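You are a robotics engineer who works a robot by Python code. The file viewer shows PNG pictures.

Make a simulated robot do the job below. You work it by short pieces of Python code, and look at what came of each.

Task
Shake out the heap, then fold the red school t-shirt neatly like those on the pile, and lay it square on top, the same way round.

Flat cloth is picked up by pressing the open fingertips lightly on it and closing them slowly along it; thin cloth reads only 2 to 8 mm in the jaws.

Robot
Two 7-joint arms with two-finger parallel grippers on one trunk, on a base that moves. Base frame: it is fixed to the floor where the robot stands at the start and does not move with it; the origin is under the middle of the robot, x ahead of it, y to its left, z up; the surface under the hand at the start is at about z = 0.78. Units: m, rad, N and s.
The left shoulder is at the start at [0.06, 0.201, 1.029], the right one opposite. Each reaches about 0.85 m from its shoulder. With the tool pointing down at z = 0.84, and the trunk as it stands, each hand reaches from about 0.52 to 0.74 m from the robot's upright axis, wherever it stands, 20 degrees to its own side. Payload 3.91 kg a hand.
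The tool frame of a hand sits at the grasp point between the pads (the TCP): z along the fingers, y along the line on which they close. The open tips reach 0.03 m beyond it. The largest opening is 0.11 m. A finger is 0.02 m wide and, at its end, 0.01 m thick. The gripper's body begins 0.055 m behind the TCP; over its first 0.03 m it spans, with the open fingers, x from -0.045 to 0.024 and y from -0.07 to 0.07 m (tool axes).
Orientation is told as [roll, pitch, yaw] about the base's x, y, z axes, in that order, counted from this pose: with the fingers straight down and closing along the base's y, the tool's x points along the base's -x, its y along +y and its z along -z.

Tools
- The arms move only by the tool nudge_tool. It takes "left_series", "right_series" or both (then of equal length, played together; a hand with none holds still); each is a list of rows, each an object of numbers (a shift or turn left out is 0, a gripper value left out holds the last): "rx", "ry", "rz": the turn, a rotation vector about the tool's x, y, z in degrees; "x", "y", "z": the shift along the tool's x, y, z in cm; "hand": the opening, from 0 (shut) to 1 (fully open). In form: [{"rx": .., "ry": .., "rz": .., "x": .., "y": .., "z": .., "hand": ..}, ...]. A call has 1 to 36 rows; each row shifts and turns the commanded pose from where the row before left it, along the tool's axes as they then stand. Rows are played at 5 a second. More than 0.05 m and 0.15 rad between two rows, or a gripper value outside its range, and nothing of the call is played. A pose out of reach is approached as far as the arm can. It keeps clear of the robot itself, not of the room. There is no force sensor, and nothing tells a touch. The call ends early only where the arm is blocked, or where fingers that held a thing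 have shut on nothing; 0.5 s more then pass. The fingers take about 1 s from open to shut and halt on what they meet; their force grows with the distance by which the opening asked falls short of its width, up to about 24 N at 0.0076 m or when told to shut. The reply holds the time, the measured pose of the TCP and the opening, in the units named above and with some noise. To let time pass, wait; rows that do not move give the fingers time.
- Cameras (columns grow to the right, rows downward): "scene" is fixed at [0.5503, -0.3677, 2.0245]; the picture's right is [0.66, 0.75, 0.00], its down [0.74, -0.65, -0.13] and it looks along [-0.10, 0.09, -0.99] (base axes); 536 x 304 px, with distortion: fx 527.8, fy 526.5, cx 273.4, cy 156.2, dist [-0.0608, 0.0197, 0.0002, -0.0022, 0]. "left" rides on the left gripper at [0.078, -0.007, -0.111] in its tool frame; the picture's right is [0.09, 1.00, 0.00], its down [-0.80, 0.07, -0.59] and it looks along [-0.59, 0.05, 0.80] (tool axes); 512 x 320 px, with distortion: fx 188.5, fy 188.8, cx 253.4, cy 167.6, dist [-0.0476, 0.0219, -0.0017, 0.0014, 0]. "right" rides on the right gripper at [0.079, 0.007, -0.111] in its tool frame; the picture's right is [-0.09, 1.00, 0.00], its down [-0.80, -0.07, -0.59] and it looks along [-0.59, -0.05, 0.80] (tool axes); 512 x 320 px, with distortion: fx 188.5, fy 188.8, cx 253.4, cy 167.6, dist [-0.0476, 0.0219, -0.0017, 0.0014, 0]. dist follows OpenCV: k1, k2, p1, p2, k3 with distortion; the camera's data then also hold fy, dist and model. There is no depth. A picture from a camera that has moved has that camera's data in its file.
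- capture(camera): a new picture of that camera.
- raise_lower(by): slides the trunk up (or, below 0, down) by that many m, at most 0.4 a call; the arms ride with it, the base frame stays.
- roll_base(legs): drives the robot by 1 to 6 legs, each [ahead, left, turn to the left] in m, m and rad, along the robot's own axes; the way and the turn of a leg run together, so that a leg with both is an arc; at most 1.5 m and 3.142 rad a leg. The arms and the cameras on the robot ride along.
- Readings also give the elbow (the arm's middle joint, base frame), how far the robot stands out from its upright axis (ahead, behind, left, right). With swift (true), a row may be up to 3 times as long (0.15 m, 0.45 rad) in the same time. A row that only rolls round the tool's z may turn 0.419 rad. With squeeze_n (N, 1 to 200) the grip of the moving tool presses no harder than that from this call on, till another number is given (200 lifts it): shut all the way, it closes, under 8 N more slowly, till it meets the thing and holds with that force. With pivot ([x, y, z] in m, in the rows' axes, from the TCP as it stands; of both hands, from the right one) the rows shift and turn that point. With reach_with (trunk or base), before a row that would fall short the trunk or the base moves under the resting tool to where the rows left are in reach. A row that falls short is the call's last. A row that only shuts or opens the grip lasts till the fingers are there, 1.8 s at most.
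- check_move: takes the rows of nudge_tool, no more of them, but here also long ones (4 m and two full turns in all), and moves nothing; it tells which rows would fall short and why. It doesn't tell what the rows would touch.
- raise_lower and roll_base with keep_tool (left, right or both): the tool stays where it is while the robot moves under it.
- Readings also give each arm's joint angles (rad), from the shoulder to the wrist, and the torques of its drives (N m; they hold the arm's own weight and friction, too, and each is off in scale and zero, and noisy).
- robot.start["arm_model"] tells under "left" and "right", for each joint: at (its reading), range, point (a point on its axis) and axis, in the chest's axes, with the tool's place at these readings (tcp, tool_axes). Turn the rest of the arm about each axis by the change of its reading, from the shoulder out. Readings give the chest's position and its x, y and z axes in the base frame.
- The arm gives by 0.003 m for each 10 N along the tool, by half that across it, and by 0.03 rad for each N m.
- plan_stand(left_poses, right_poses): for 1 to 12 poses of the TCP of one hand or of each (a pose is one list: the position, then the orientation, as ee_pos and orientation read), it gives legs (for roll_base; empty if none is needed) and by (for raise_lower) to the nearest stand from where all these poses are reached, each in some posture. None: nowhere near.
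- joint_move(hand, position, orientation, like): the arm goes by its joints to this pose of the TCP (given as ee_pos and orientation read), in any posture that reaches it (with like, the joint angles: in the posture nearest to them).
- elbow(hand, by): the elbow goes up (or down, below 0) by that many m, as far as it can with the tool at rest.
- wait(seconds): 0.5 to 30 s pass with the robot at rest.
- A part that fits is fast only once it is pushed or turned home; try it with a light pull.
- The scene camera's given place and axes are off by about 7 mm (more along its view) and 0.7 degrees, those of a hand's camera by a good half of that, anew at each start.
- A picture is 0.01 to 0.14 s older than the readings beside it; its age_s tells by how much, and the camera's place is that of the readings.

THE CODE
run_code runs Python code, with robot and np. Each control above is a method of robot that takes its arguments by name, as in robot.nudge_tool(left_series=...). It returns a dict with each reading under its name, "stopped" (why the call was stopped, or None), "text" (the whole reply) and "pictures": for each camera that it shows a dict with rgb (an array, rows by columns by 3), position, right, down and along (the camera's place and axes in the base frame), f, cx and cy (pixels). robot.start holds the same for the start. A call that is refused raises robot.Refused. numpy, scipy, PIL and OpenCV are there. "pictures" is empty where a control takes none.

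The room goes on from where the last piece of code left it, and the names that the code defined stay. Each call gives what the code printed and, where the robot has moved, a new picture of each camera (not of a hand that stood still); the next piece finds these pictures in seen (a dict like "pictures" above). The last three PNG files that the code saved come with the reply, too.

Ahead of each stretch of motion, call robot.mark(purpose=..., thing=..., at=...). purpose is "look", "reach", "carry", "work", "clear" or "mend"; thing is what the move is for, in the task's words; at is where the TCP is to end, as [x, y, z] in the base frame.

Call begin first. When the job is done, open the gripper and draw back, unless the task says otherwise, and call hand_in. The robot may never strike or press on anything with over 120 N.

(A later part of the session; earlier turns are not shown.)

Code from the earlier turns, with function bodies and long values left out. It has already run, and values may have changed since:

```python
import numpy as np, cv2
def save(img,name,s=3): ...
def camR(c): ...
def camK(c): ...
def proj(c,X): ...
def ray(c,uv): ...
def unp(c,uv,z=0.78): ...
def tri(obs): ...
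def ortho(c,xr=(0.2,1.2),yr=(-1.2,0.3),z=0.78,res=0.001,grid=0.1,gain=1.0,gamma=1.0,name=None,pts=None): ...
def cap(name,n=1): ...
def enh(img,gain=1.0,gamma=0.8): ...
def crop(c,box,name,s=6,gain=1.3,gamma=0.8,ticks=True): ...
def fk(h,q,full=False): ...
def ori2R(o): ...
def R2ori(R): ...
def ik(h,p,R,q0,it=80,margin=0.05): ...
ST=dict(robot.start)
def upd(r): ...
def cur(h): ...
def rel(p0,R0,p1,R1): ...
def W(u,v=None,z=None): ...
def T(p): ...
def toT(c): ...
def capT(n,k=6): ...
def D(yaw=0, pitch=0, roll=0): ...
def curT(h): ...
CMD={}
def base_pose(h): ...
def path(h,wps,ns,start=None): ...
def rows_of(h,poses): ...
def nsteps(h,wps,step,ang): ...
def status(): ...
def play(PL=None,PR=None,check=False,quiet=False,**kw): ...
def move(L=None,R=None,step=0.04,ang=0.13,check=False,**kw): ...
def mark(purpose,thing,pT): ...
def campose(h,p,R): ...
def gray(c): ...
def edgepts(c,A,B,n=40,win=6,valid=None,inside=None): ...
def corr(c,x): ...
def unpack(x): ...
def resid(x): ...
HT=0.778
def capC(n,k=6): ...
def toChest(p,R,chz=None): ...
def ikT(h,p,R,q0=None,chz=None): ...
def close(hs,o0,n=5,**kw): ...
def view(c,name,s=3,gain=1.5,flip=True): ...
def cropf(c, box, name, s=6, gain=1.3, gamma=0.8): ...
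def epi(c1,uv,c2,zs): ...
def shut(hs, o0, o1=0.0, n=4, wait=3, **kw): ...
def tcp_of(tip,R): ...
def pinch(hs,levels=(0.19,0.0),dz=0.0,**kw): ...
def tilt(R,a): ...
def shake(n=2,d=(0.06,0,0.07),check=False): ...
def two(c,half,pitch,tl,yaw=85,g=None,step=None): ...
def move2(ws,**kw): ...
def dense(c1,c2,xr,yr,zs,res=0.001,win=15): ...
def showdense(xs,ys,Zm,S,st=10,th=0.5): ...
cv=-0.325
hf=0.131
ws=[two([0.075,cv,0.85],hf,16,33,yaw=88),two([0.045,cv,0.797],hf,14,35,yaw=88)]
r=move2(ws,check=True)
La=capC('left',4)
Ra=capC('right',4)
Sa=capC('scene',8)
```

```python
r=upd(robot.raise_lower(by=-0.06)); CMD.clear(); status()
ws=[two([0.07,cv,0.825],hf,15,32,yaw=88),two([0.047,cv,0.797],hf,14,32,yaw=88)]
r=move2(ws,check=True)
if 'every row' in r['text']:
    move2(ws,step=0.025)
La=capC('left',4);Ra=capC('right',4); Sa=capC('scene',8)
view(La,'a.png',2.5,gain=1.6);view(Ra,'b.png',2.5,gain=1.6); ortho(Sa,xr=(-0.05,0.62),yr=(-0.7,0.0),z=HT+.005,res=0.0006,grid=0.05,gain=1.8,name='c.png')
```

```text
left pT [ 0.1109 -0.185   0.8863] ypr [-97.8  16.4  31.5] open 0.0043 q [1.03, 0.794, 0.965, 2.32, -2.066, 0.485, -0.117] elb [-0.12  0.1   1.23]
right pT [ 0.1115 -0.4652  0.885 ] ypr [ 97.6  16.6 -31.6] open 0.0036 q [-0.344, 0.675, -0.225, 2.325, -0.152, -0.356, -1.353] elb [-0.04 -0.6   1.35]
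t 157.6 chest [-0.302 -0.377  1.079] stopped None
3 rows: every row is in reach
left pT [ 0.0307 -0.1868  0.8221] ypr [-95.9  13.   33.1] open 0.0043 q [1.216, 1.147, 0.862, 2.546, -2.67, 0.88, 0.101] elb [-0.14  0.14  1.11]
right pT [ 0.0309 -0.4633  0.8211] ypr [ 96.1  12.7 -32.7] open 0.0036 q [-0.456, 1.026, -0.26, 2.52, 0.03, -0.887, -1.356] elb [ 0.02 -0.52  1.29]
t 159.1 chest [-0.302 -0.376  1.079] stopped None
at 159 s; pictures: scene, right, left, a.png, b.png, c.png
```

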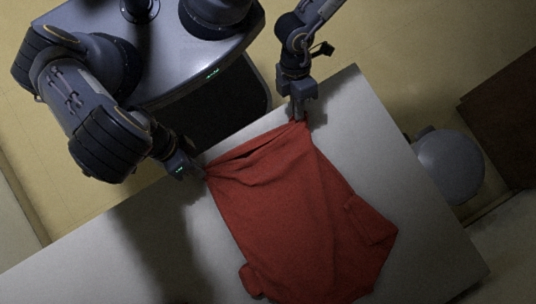

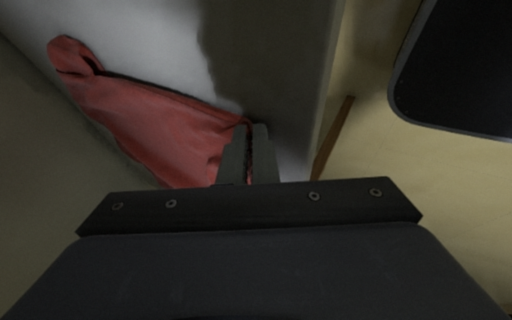

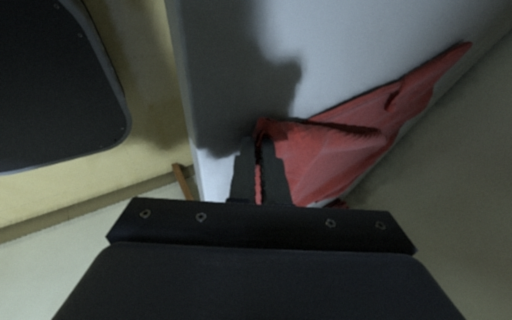

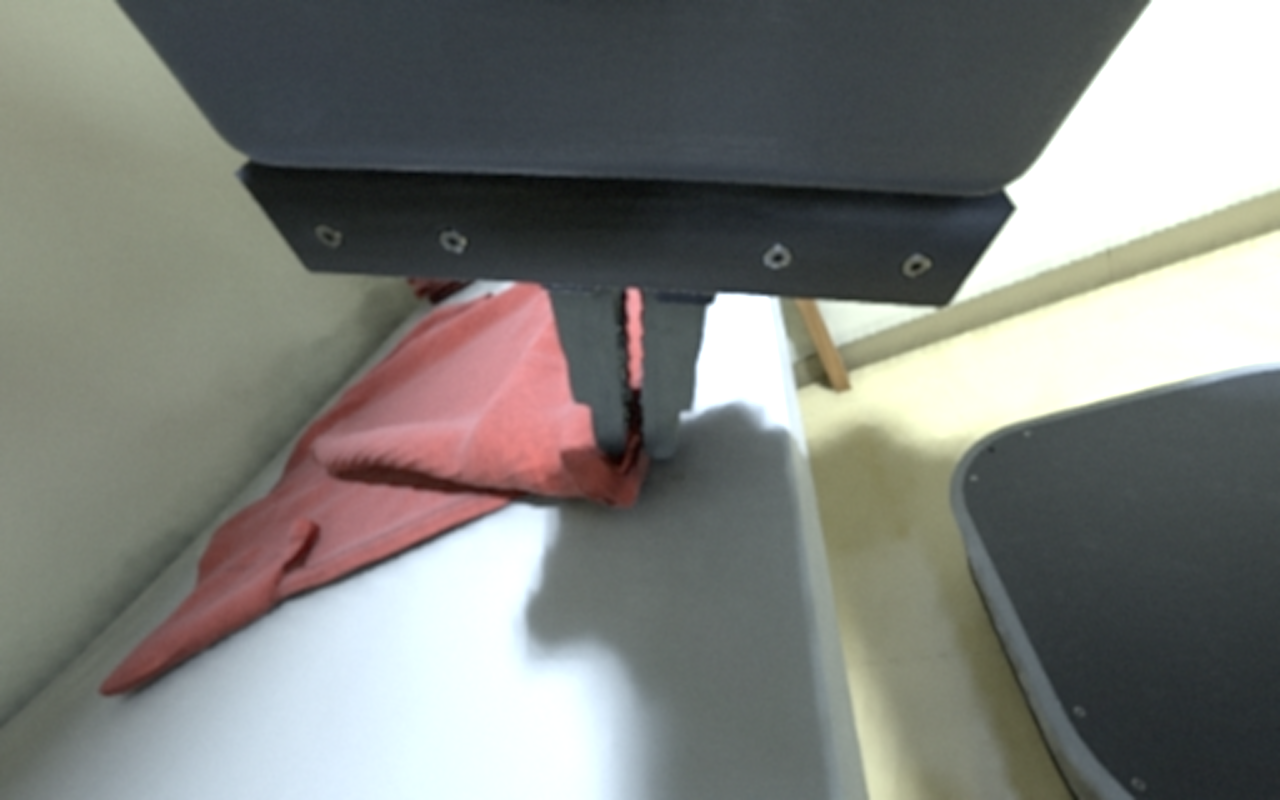

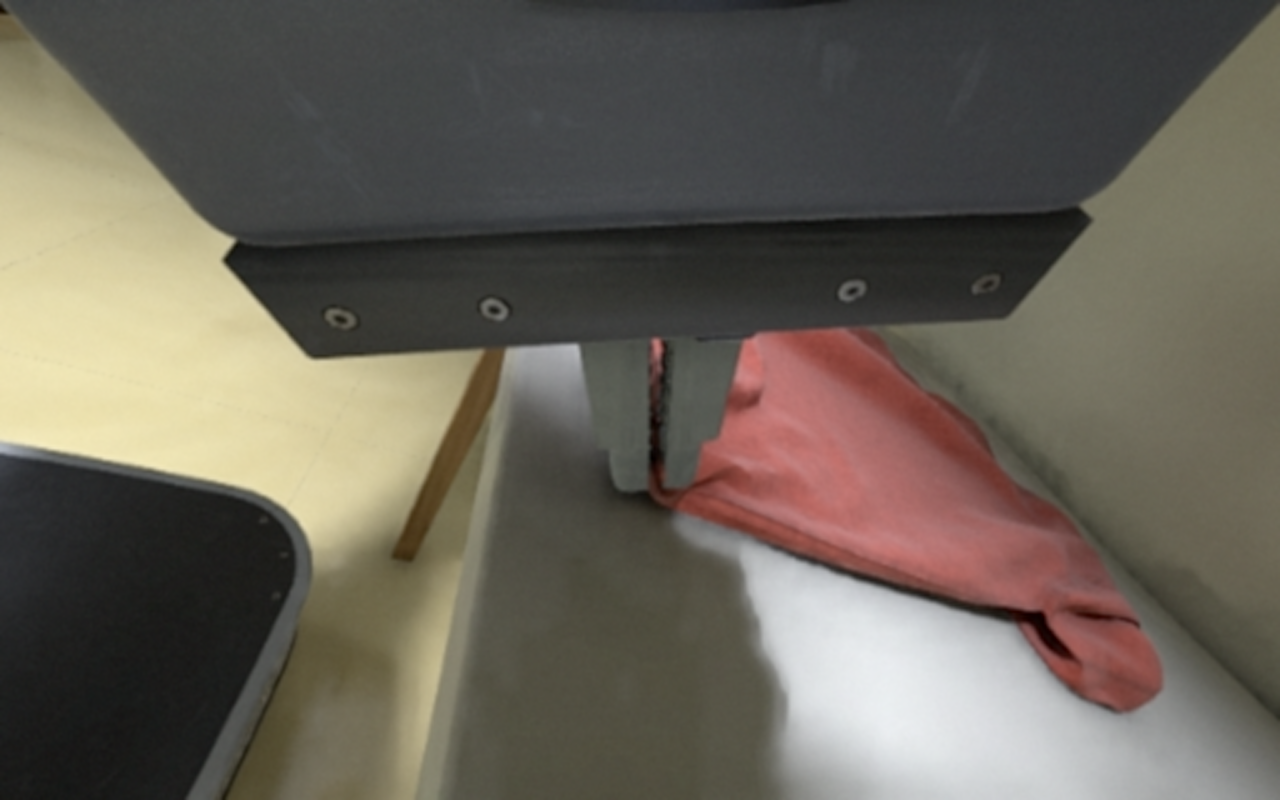

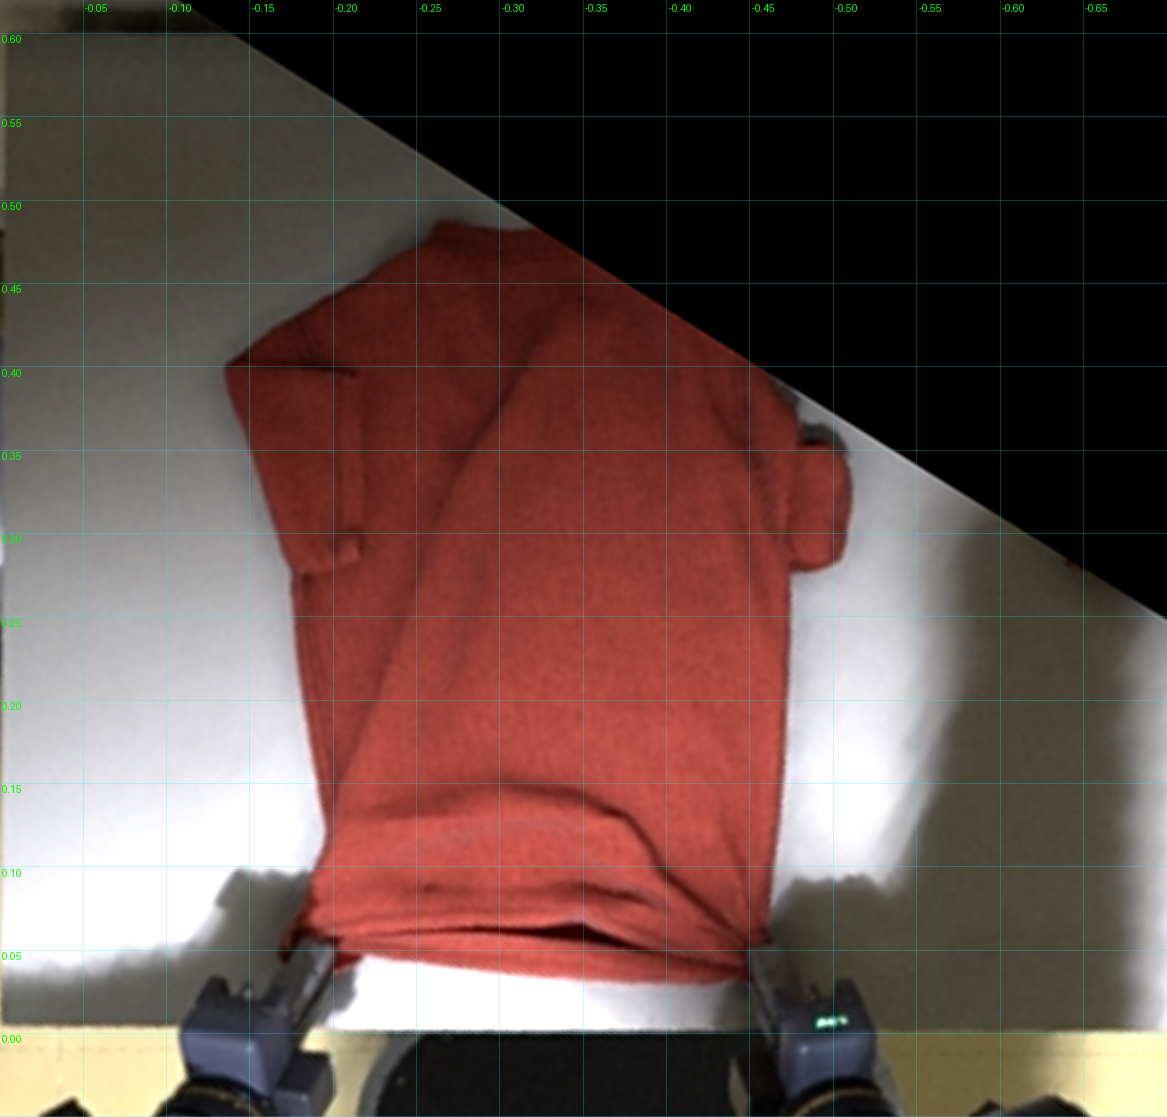

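```python
pL,RL=base_pose('left'); pR,RR=base_pose('right')
Lw=[(pL+[0,0.004,0.004],RL,0.3),(pL+[0.02,0.03,0.07],tilt(D(-85,14),18),0.35),([0.27,-0.09,0.98],D(-70,10),0.4)]
Rw=[(pR+[0,-0.004,0.004],RR,0.3),(pR+[0.02,-0.03,0.07],tilt(D(85,14),18),0.35),([0.30,-0.56,0.98],D(65,10),0.4)]
ns=[3,3,7]
PL=path('left',Lw,ns);PR=path('right',Rw,ns)
r=play(PL,PR,check=True)
if 'every row' in r['text']:
    mark('reach','sleeves of the red t-shirt',Rw[-1][0])
    play(PL,PR)
La=capC('left',10);Ra=capC('right',12); Sa=capC('scene',12)
view(La,'a.png',3,gain=1.8);view(Ra,'b.png',3,gain=1.9); ortho(Sa,xr=(-0.05,0.55),yr=(-0.65,-0.05),z=HT+.005,res=0.0005,grid=0.05,gain=2.0,name='c.png')
```

```text
13 rows: every row is in reach
left pT [ 0.2716 -0.0905  0.9784] ypr [-69.9  10.1  -0.1] open 0.0446 q [0.639, 0.883, 0.93, 1.264, -0.895, 1.316, -0.913] elb [-0.03  0.04  1.23]
right pT [ 0.3001 -0.5603  0.9794] ypr [65.1 10.  -0.1] open 0.0446 q [-0.223, 0.824, -0.335, 1.206, 0.059, 1.061, -1.175] elb [-0.   -0.61  1.31]
t 163.1 chest [-0.301 -0.377  1.078] stopped None
at 163 s; pictures: scene, right, left, a.png, b.png, c.png
```

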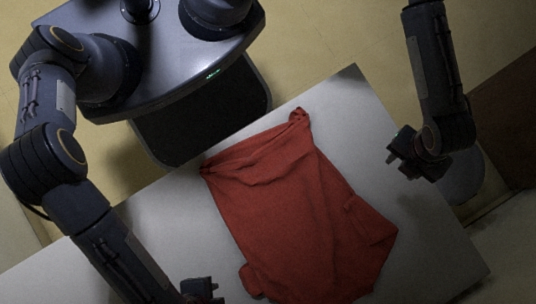

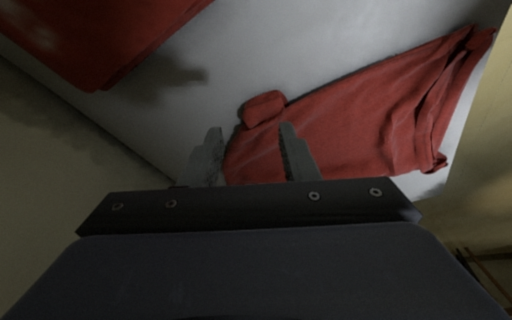

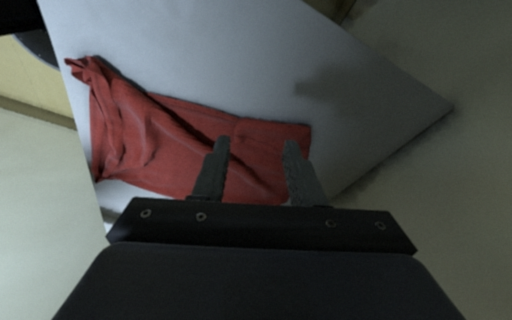

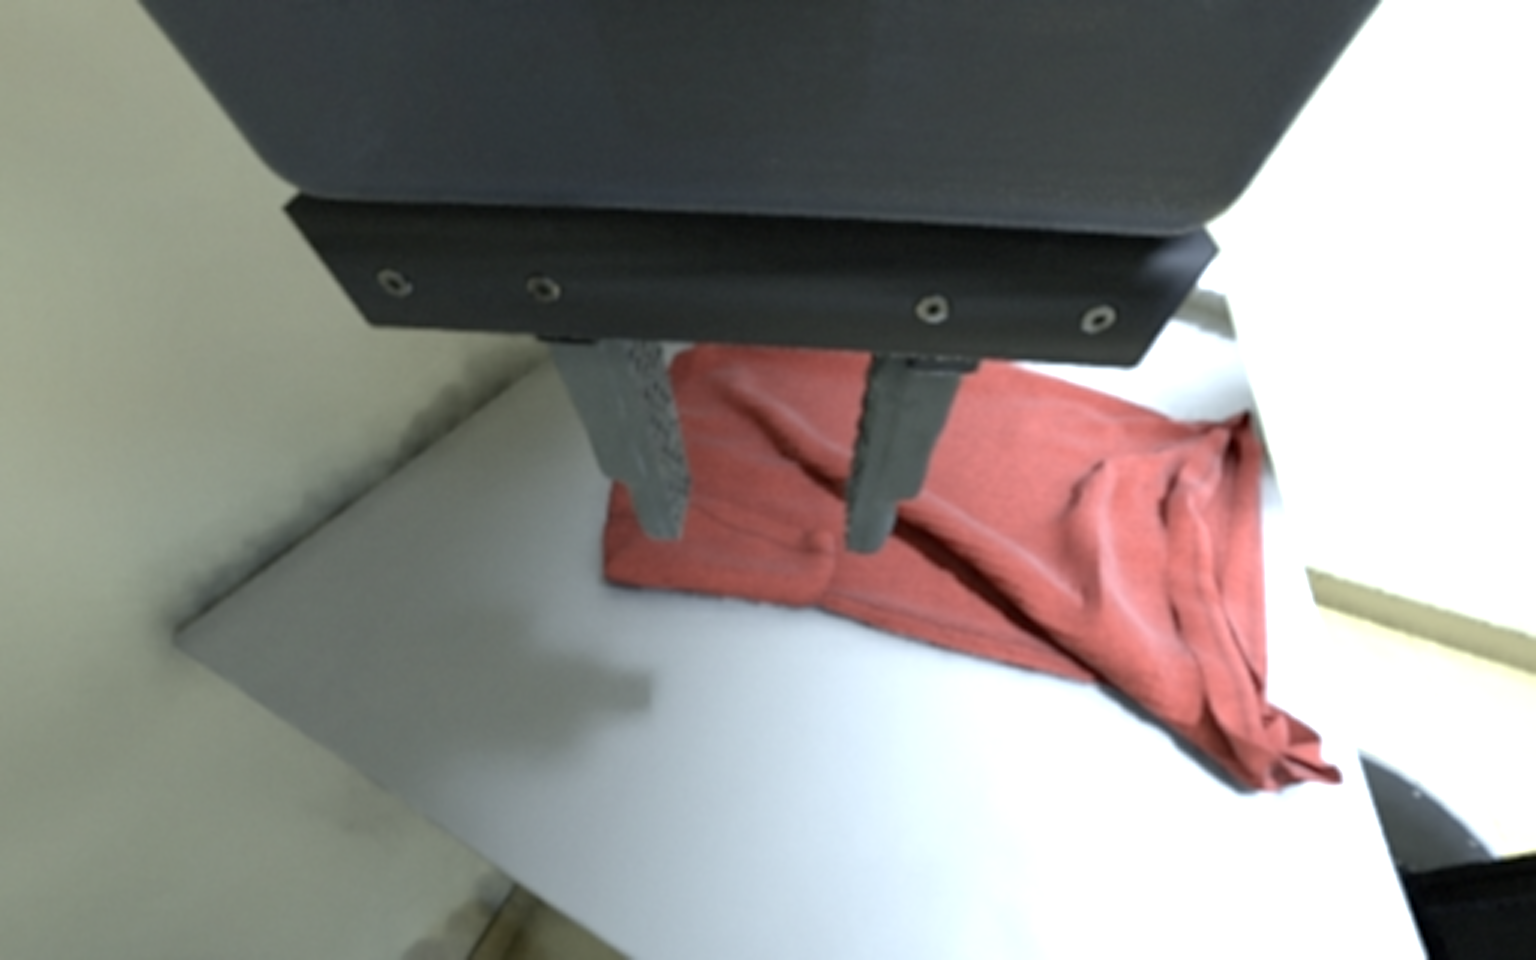

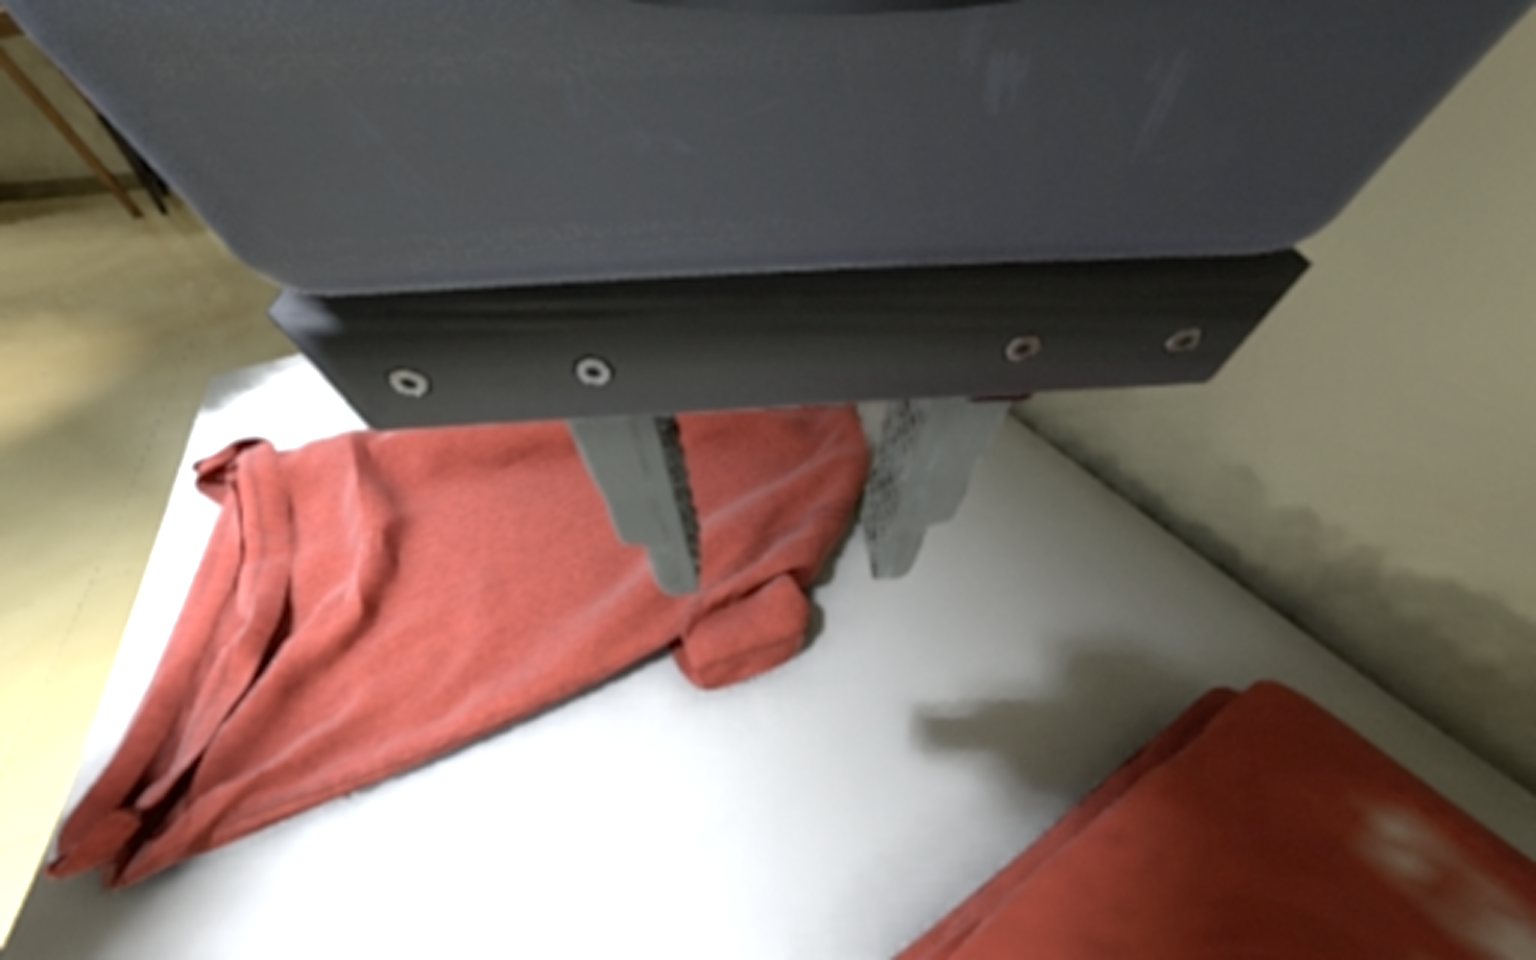

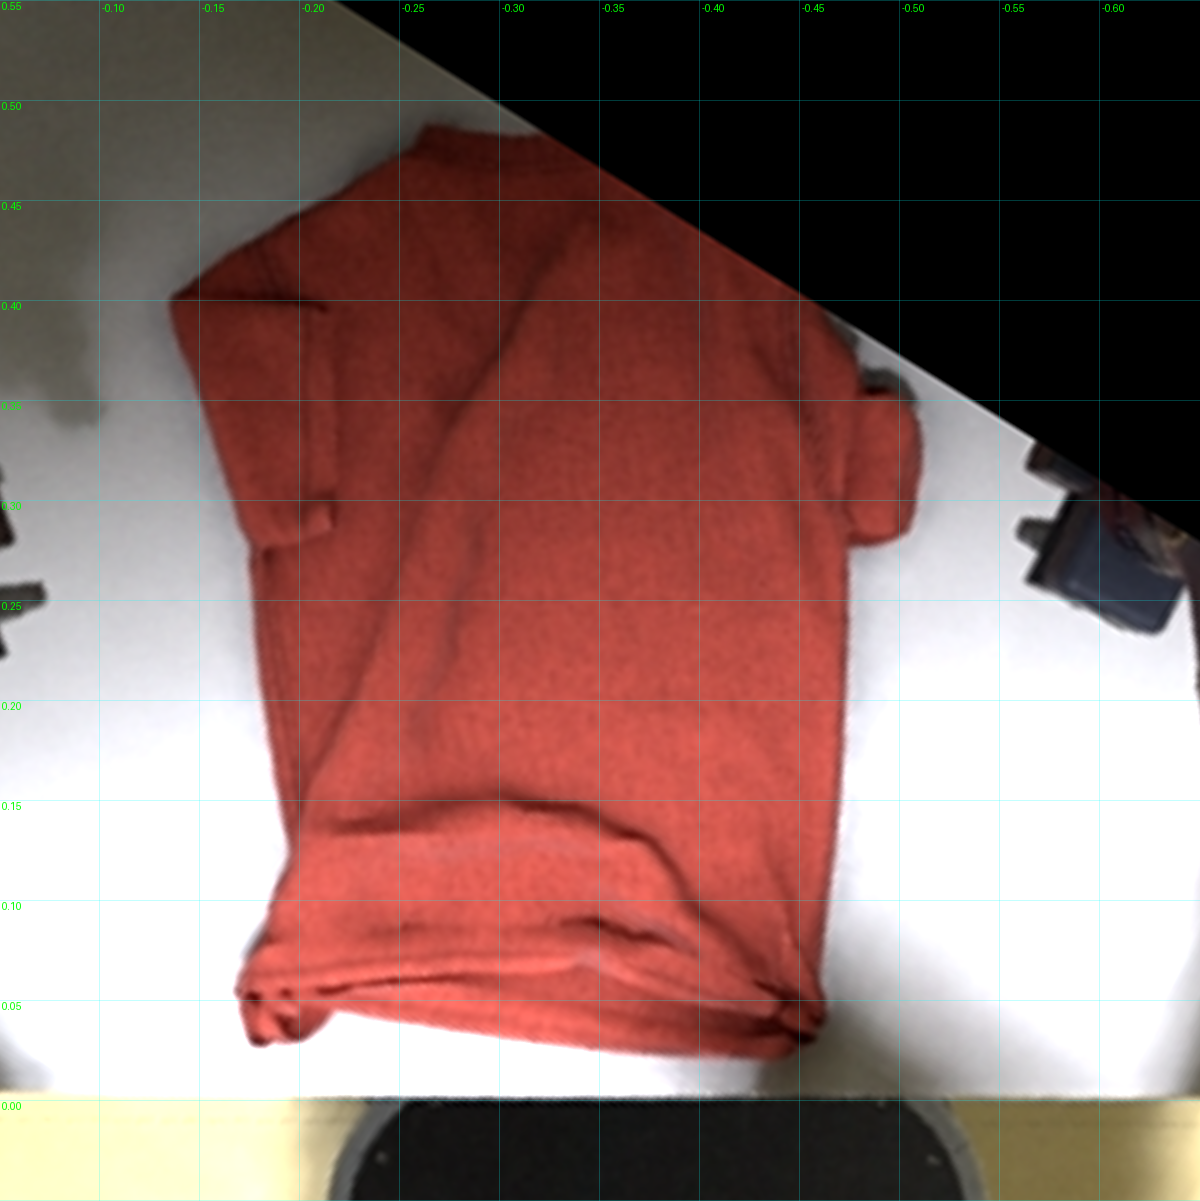

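```python
La=capC('left',20);Ra=capC('right',20); Sa=capC('scene',24)
print('L-S'); showdense(*dense(La,Sa,(0.02,0.42),(-0.36,-0.12),np.arange(0.77,0.82,0.001),win=24),st=20,th=0.6)
print('R-S'); showdense(*dense(Ra,Sa,(0.02,0.40),(-0.53,-0.29),np.arange(0.77,0.82,0.001),win=24),st=20,th=0.6)
cropf(Ra,(205,75,310,150),'a.png',12,gain=2.2); cropf(La,(195,105,325,190),'b.png',11,gain=2.4); cropf(La,(55,45,175,190),'c.png',7,gain=1.9)
```

```text
L-S
       120  140  160  180  200  220  240  260  280  300  320  340
0.420    3   13   10    .    .    .    .    .    .    .   15   15
0.400    4    5   13    .    .    .    .    .    .    .    .    .
0.380    4    4    .    .    .    .    .    .    .   13    .    .
0.360    2    3    3    .   11   12    .    .    .   16    .    .
0.340    0    3    4    .    9   10    .    .   15    .    .    .
0.320    .    4    4    .    9   10    .   15   16    .    .    .
0.300    .    3    3    4    .    .    .    .    .    .    .    .
0.280    .    2    2    3   17    .    .    .    .    .    .    .
0.260    .    .    2    2    .    .    .    .    .    .    .    .
0.240    .    .    1    1    .    .   22    .    .    .    .    .
0.220    .    .    2    2    .    .   23    .    .    .    4    4
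0.200    .    .    2    2    .    .   21    .    .    4    4    4
0.180    3    .    1    2    .    .    .    .    .    4    4    4
0.160   -5    1    1    2    .   17    .    .   15   11   13    8
0.140   -1    .    2    2    .   28   31   29    .   20   16    9
0.120   37    .    2    2    .    .   32   29    .    .    .    8
0.100    .    .    3    3    4    .   11   10    .    7    7   10
0.080    2    .    2    2   26    .    .    .   15   14    .   10
0.060    .    2    .    .   25   24    .    .   14   14   17    .
0.040    .    .    .   26    .    .   10   10    7    6    5    5
R-S
       290  310  330  350  370  390  410  430  450  470  490  510  530
0.400    .   19   19    .    .    .   29    .    .    .    .    .    .
0.380   18   18    .    5    5    .    .   21    .    .    .    .    .
0.360    .    .    .    .    .    .    .   22   26    .    .    .    .
0.340    .    .    .    .    .    .    .    .   24    .    .    .    .
0.320    .    .    .    .    .    .    .    .    .    .    .    5    5
0.300    .    .    .    .    .    .    .    .    .    .    .    5    5
0.280    .    .    .    .    .    .    .    .    .    .    6    7    6
0.260    .    .    4    4    .    .    .    .    .    4    4    7    .
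0.240    .    .    4    4    4    .    .    .    .    4    3    .    .
0.220    .    .    .    .    5    5    .    .    4    4    3    .    .
0.200    .    .    .    .    5    6    7    7    4    4    3    .    .
0.180    .    .    .    .    .    .    .    7    4    4    3    .    .
0.160   12    8    4    5    5    .    5    7    5    4    3    .    .
0.140   14   12    5    9    7    7    .    .    5    4    3    .    .
0.120    .    .    .   10   10    8    6    .    5    5    4    .    .
0.100    .    .    6    6    7    .    9    .    5    5    .    .    .
0.080    9    .    .    7    9   11    .    .    .    5    .    .    .
0.060    8    9    .    .   12    .    .    .    .    .    .    .    .
0.040    3    2    1    0    .    .    .    .    .    .    .    .    .
at 163 s; pictures: a.png, b.png, c.png
```

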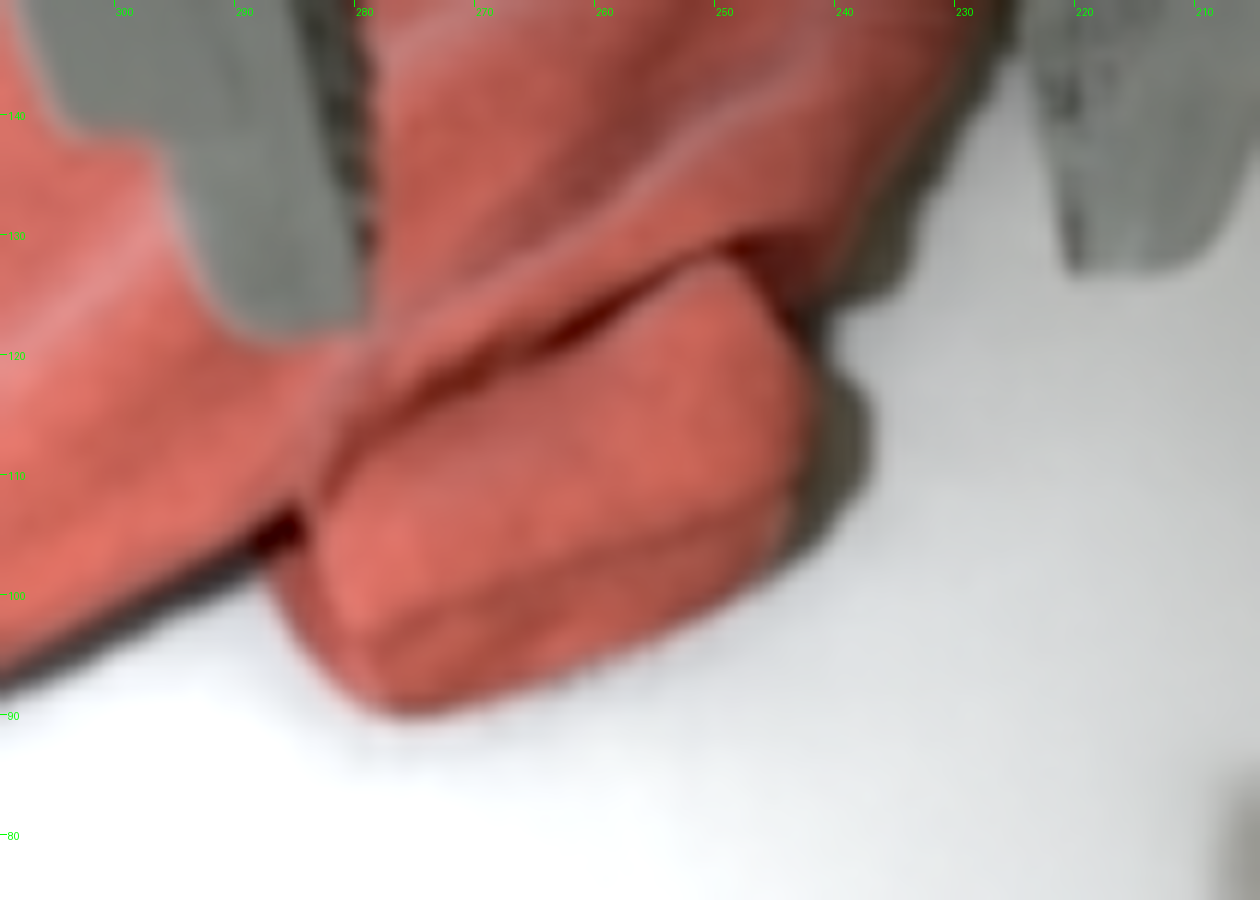

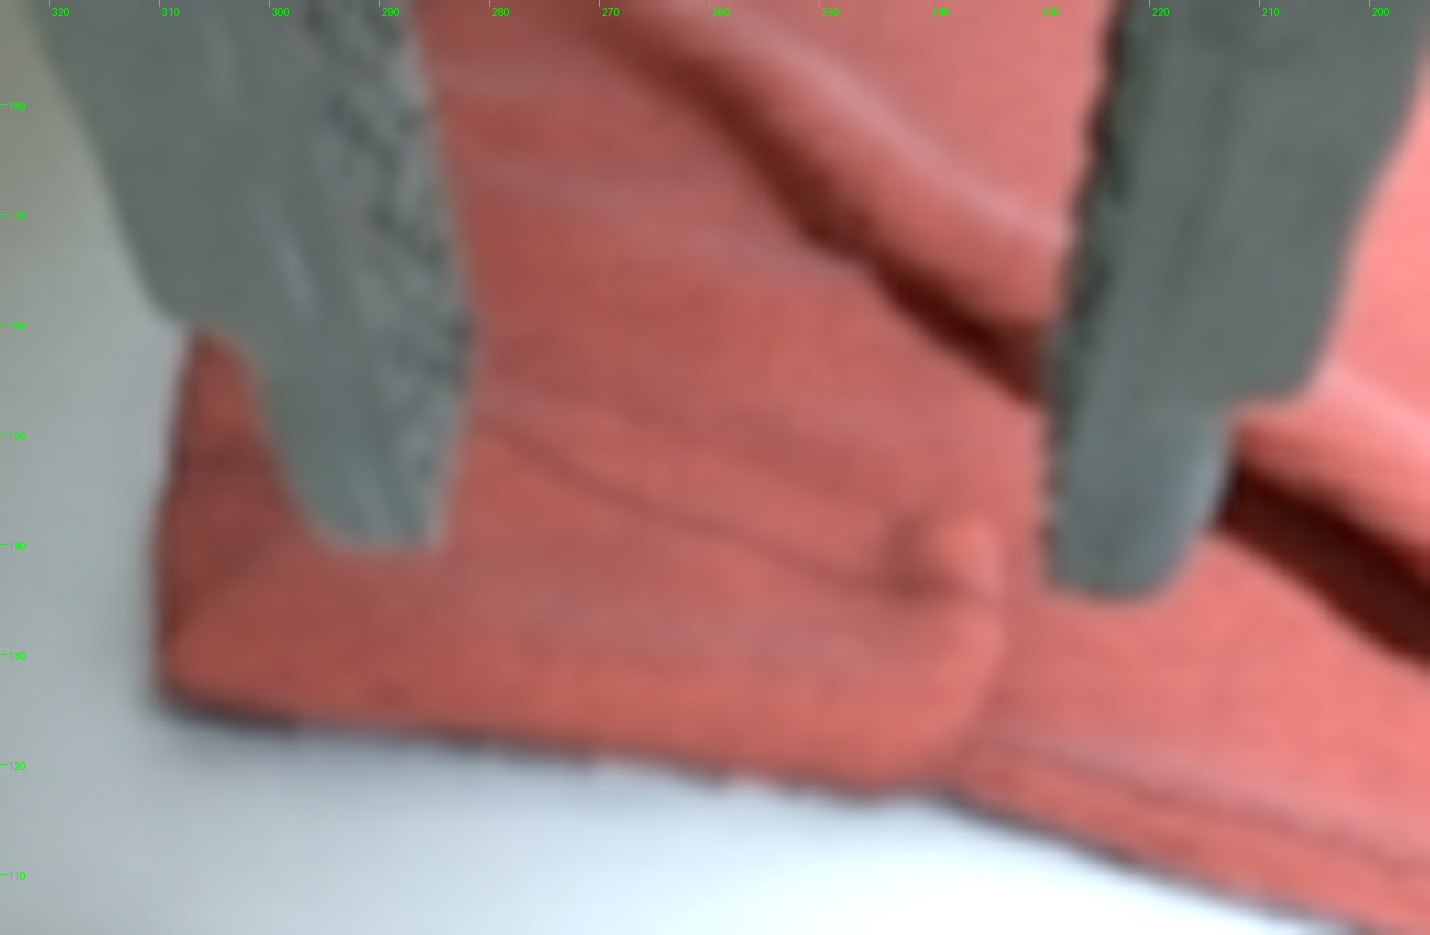

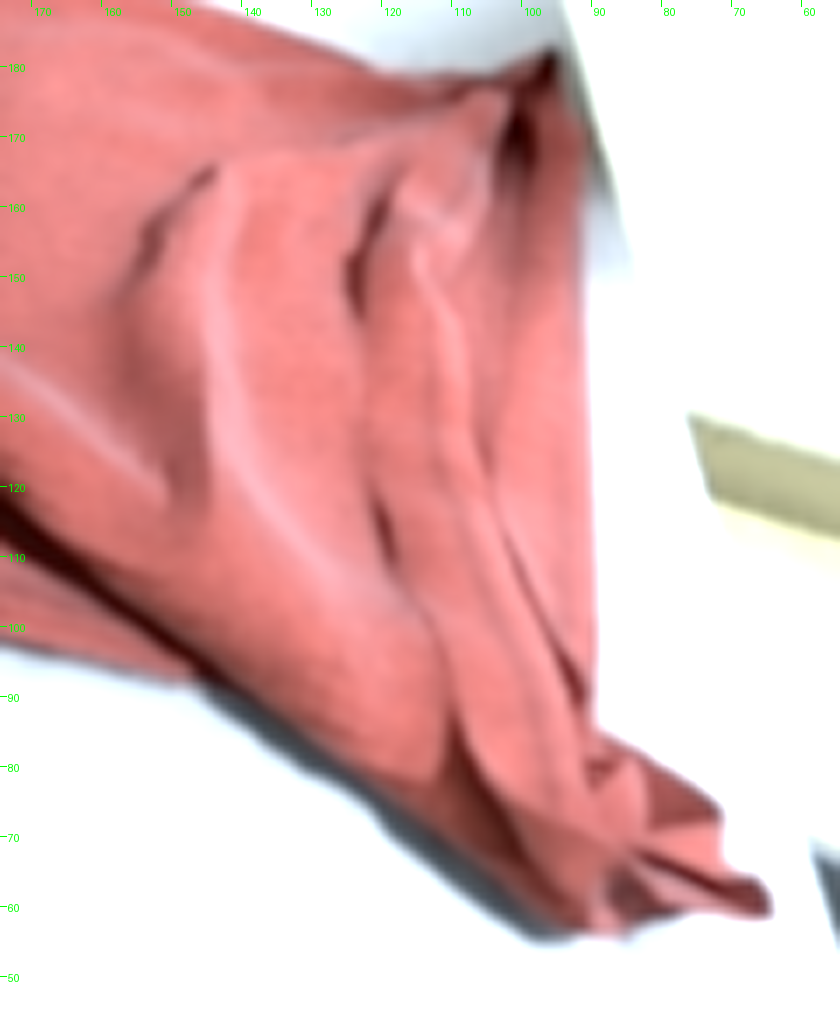

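```python
HT=0.780
RL=D(-10,18); RR=D(90,8)
gL=tcp_of([0.368,-0.200,HT+0.0085],RL); gR=tcp_of([0.335,-0.498,HT+0.003],RR)
Lw=[(gL+[-0.01,0.003,0.04],RL,0.38),(gL,RL,0.38,0.015)]
Rw=[(gR+[0,-0.005,0.05],RR,0.5),(gR,RR,0.5,0.015)]
r=move(L=Lw,R=Rw,check=True,ang=0.14)
if 'every row' in r['text']:
    mark('reach','sleeves of the red t-shirt',gR)
    move(L=Lw,R=Rw,step=0.03,ang=0.14)
    print(gL,gR)
    La=capC('left',6);Ra=capC('right',6)
    cropf(La,(150,60,370,205),'a.png',5,gain=2.4);cropf(Ra,(140,50,360,195),'b.png',5,gain=2.4)
```

```text
12 rows: every row is in reach
left pT [ 0.3598 -0.1991  0.8162] ypr [-9.9 18.1 -0. ] open 0.0413 q [0.288, 1.204, 0.525, 1.168, -1.162, 0.778, 0.456] elb [ 0.06 -0.05  1.16]
right pT [ 0.3349 -0.5025  0.8127] ypr [89.7  7.7  0.1] open 0.0554 q [-0.14, 1.262, -0.229, 0.932, 0.005, 0.967, -1.501] elb [ 0.08 -0.57  1.19]
t 166.4 chest [-0.301 -0.377  1.079] stopped None
[ 0.3589 -0.1984  0.817 ] [ 0.335  -0.5022  0.8127]
at 166 s; pictures: scene, right, left, a.png, b.png
```

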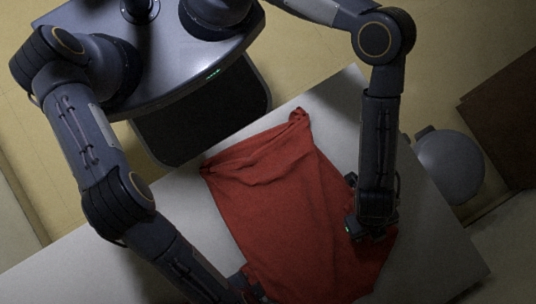

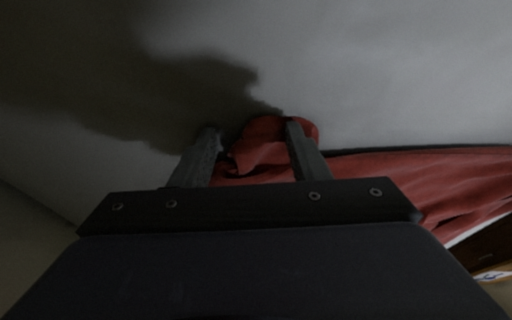

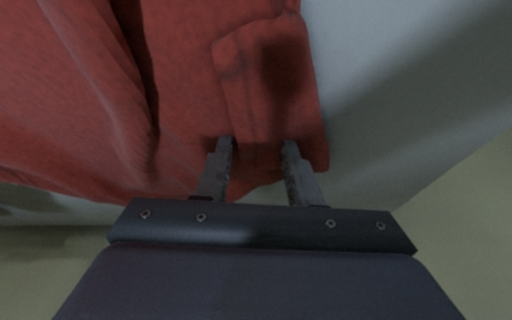

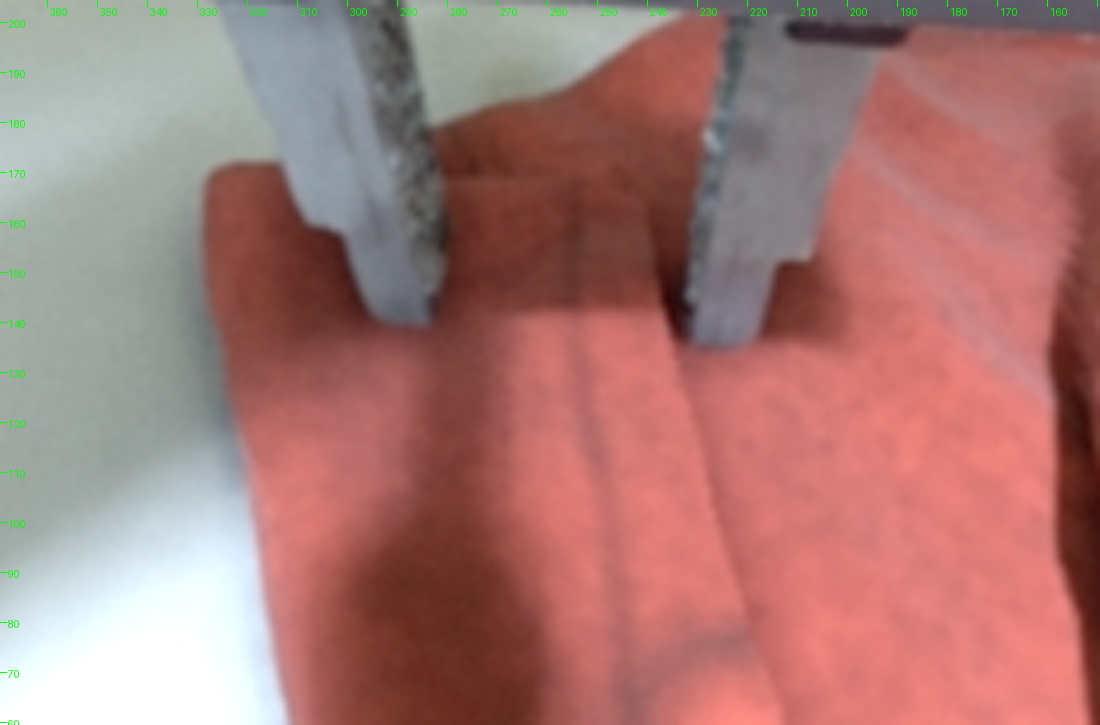

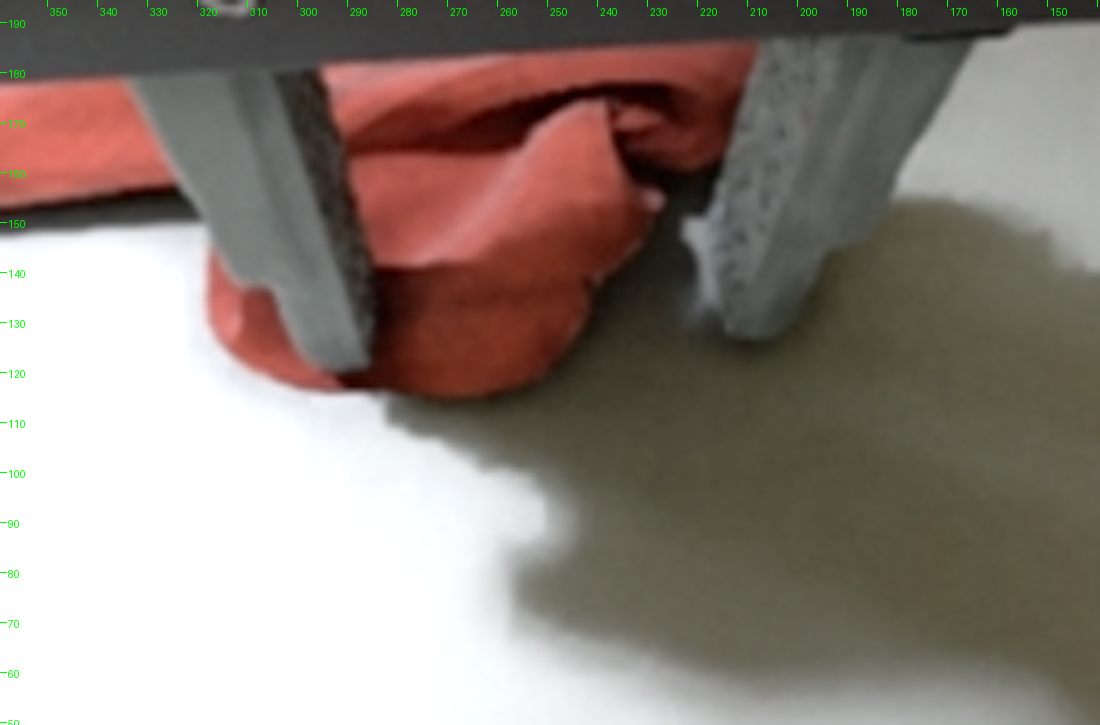

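```python
pinch(['left','right'],(0.2,0.0))
print(ST['left_opening'],ST['right_opening'])
if min(ST['left_opening'],ST['right_opening'])>0.001:
    Lw=[(tcp_of([0.362,-0.175,HT+0.05],D(-18,15)),D(-18,15))]
    Rw=[(tcp_of([0.337,-0.515,HT+0.04],RR),RR)]
    mark('work','draw out the sleeves of the red t-shirt',Rw[0][0])
    move(L=Lw,R=Rw,step=0.02)
La=capC('left',6);Ra=capC('right',6)
cropf(La,(110,20,380,205),'a.png',5,gain=2.4);cropf(Ra,(120,40,400,195),'b.png',5,gain=2.4)
```

```text
left pT [ 0.3599 -0.1988  0.8171] ypr [-9.9 17.9 -0.2] open 0.0033 q [0.29, 1.203, 0.527, 1.164, -1.154, 0.785, 0.447] elb [ 0.06 -0.05  1.16]
right pT [ 0.3351 -0.5023  0.8128] ypr [90.1  7.8  0.2] open 0.004 q [-0.138, 1.264, -0.227, 0.927, 0.003, 0.974, -1.506] elb [ 0.08 -0.57  1.19]
t 172.6 chest [-0.301 -0.377  1.079] stopped None
0.0033 0.004
left pT [ 0.3553 -0.1729  0.8591] ypr [-17.8  14.8  -0.2] open 0.0033 q [0.347, 1.134, 0.614, 1.141, -1.054, 0.925, 0.171] elb [ 0.04 -0.03  1.18]
right pT [ 0.3368 -0.5196  0.8491] ypr [90.1  7.8  0.2] open 0.004 q [-0.131, 1.187, -0.225, 0.942, -0.005, 1.03, -1.524] elb [ 0.07 -0.58  1.21]
t 173.7 chest [-0.301 -0.377  1.079] stopped None
at 174 s; pictures: scene, right, left, a.png, b.png
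```

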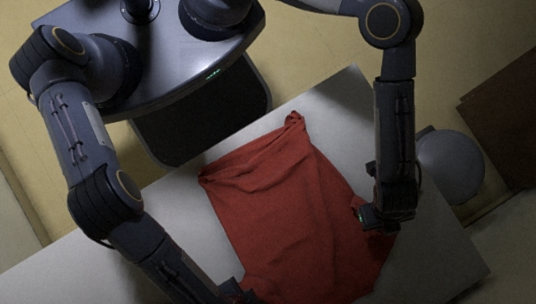

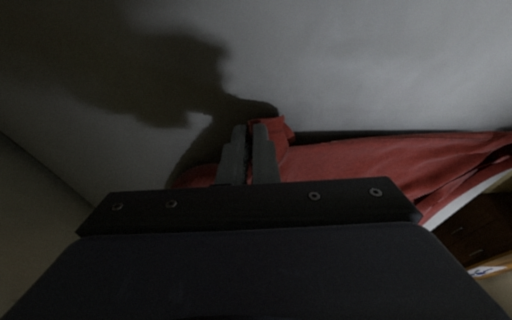

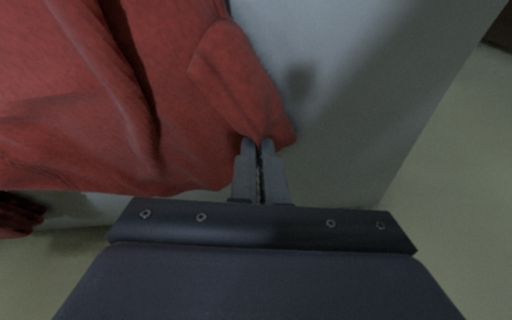

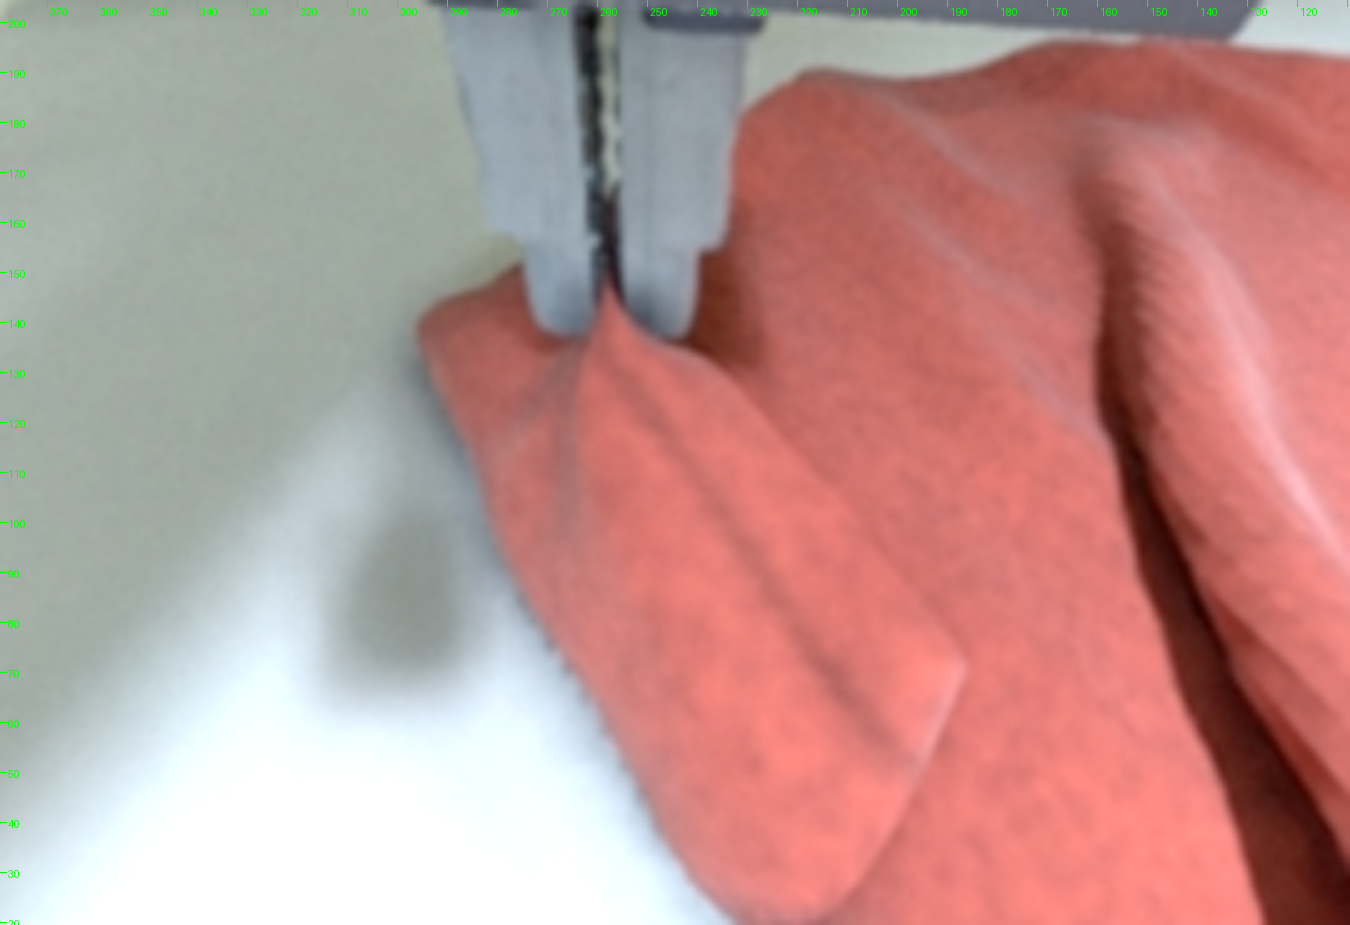

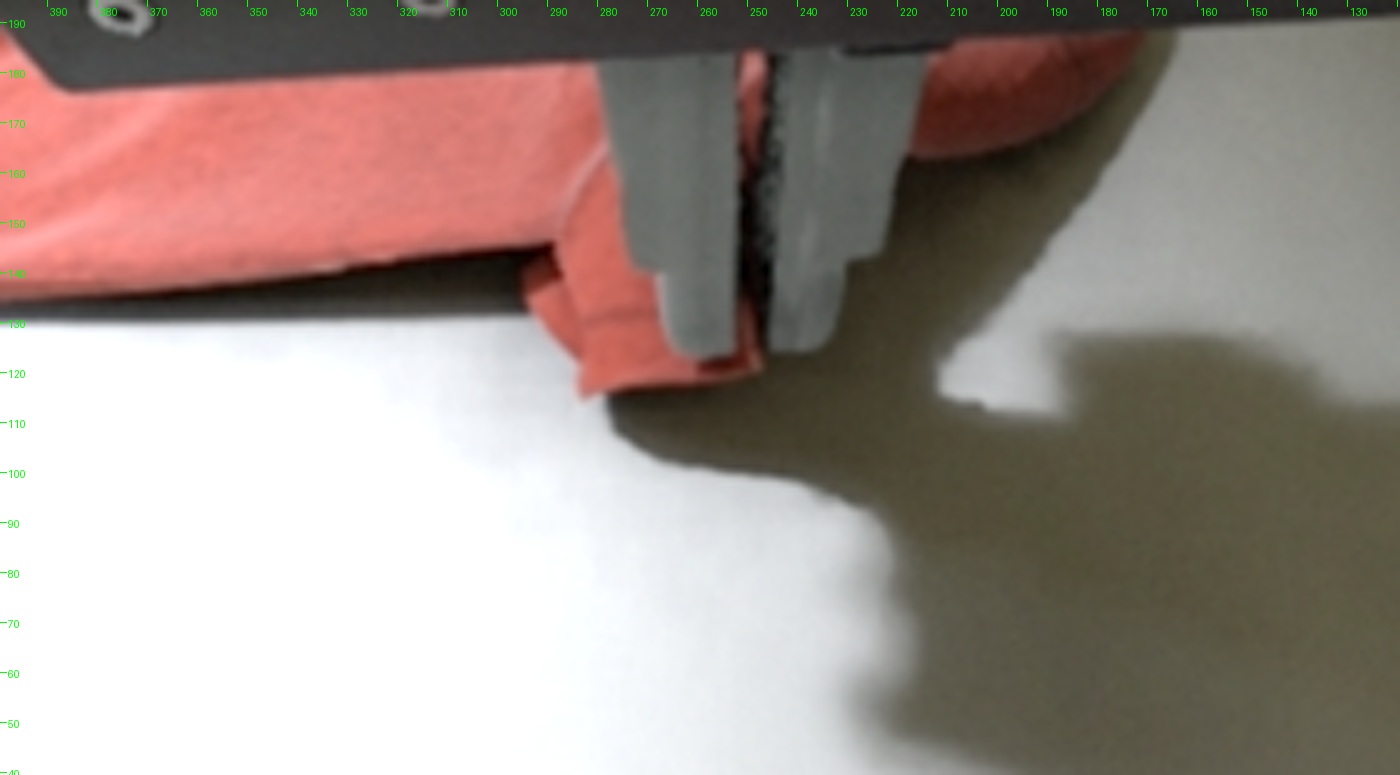

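```python
Sa=capC('scene',12)
ortho(Sa,xr=(-0.05,0.55),yr=(-0.65,-0.05),z=HT+.004,res=0.0005,grid=0.05,gain=2.0,name='c.png')
ortho(Ra,xr=(0.05,0.5),yr=(-0.6,-0.35),z=HT+.004,res=0.0004,grid=0.05,gain=2.2,name='b.png')
ortho(La,xr=(0.25,0.55),yr=(-0.6,-0.05),z=HT+.004,res=0.0004,grid=0.05,gain=2.2,name='a.png')
```

```text
at 174 s; pictures: c.png, b.png, a.png
```

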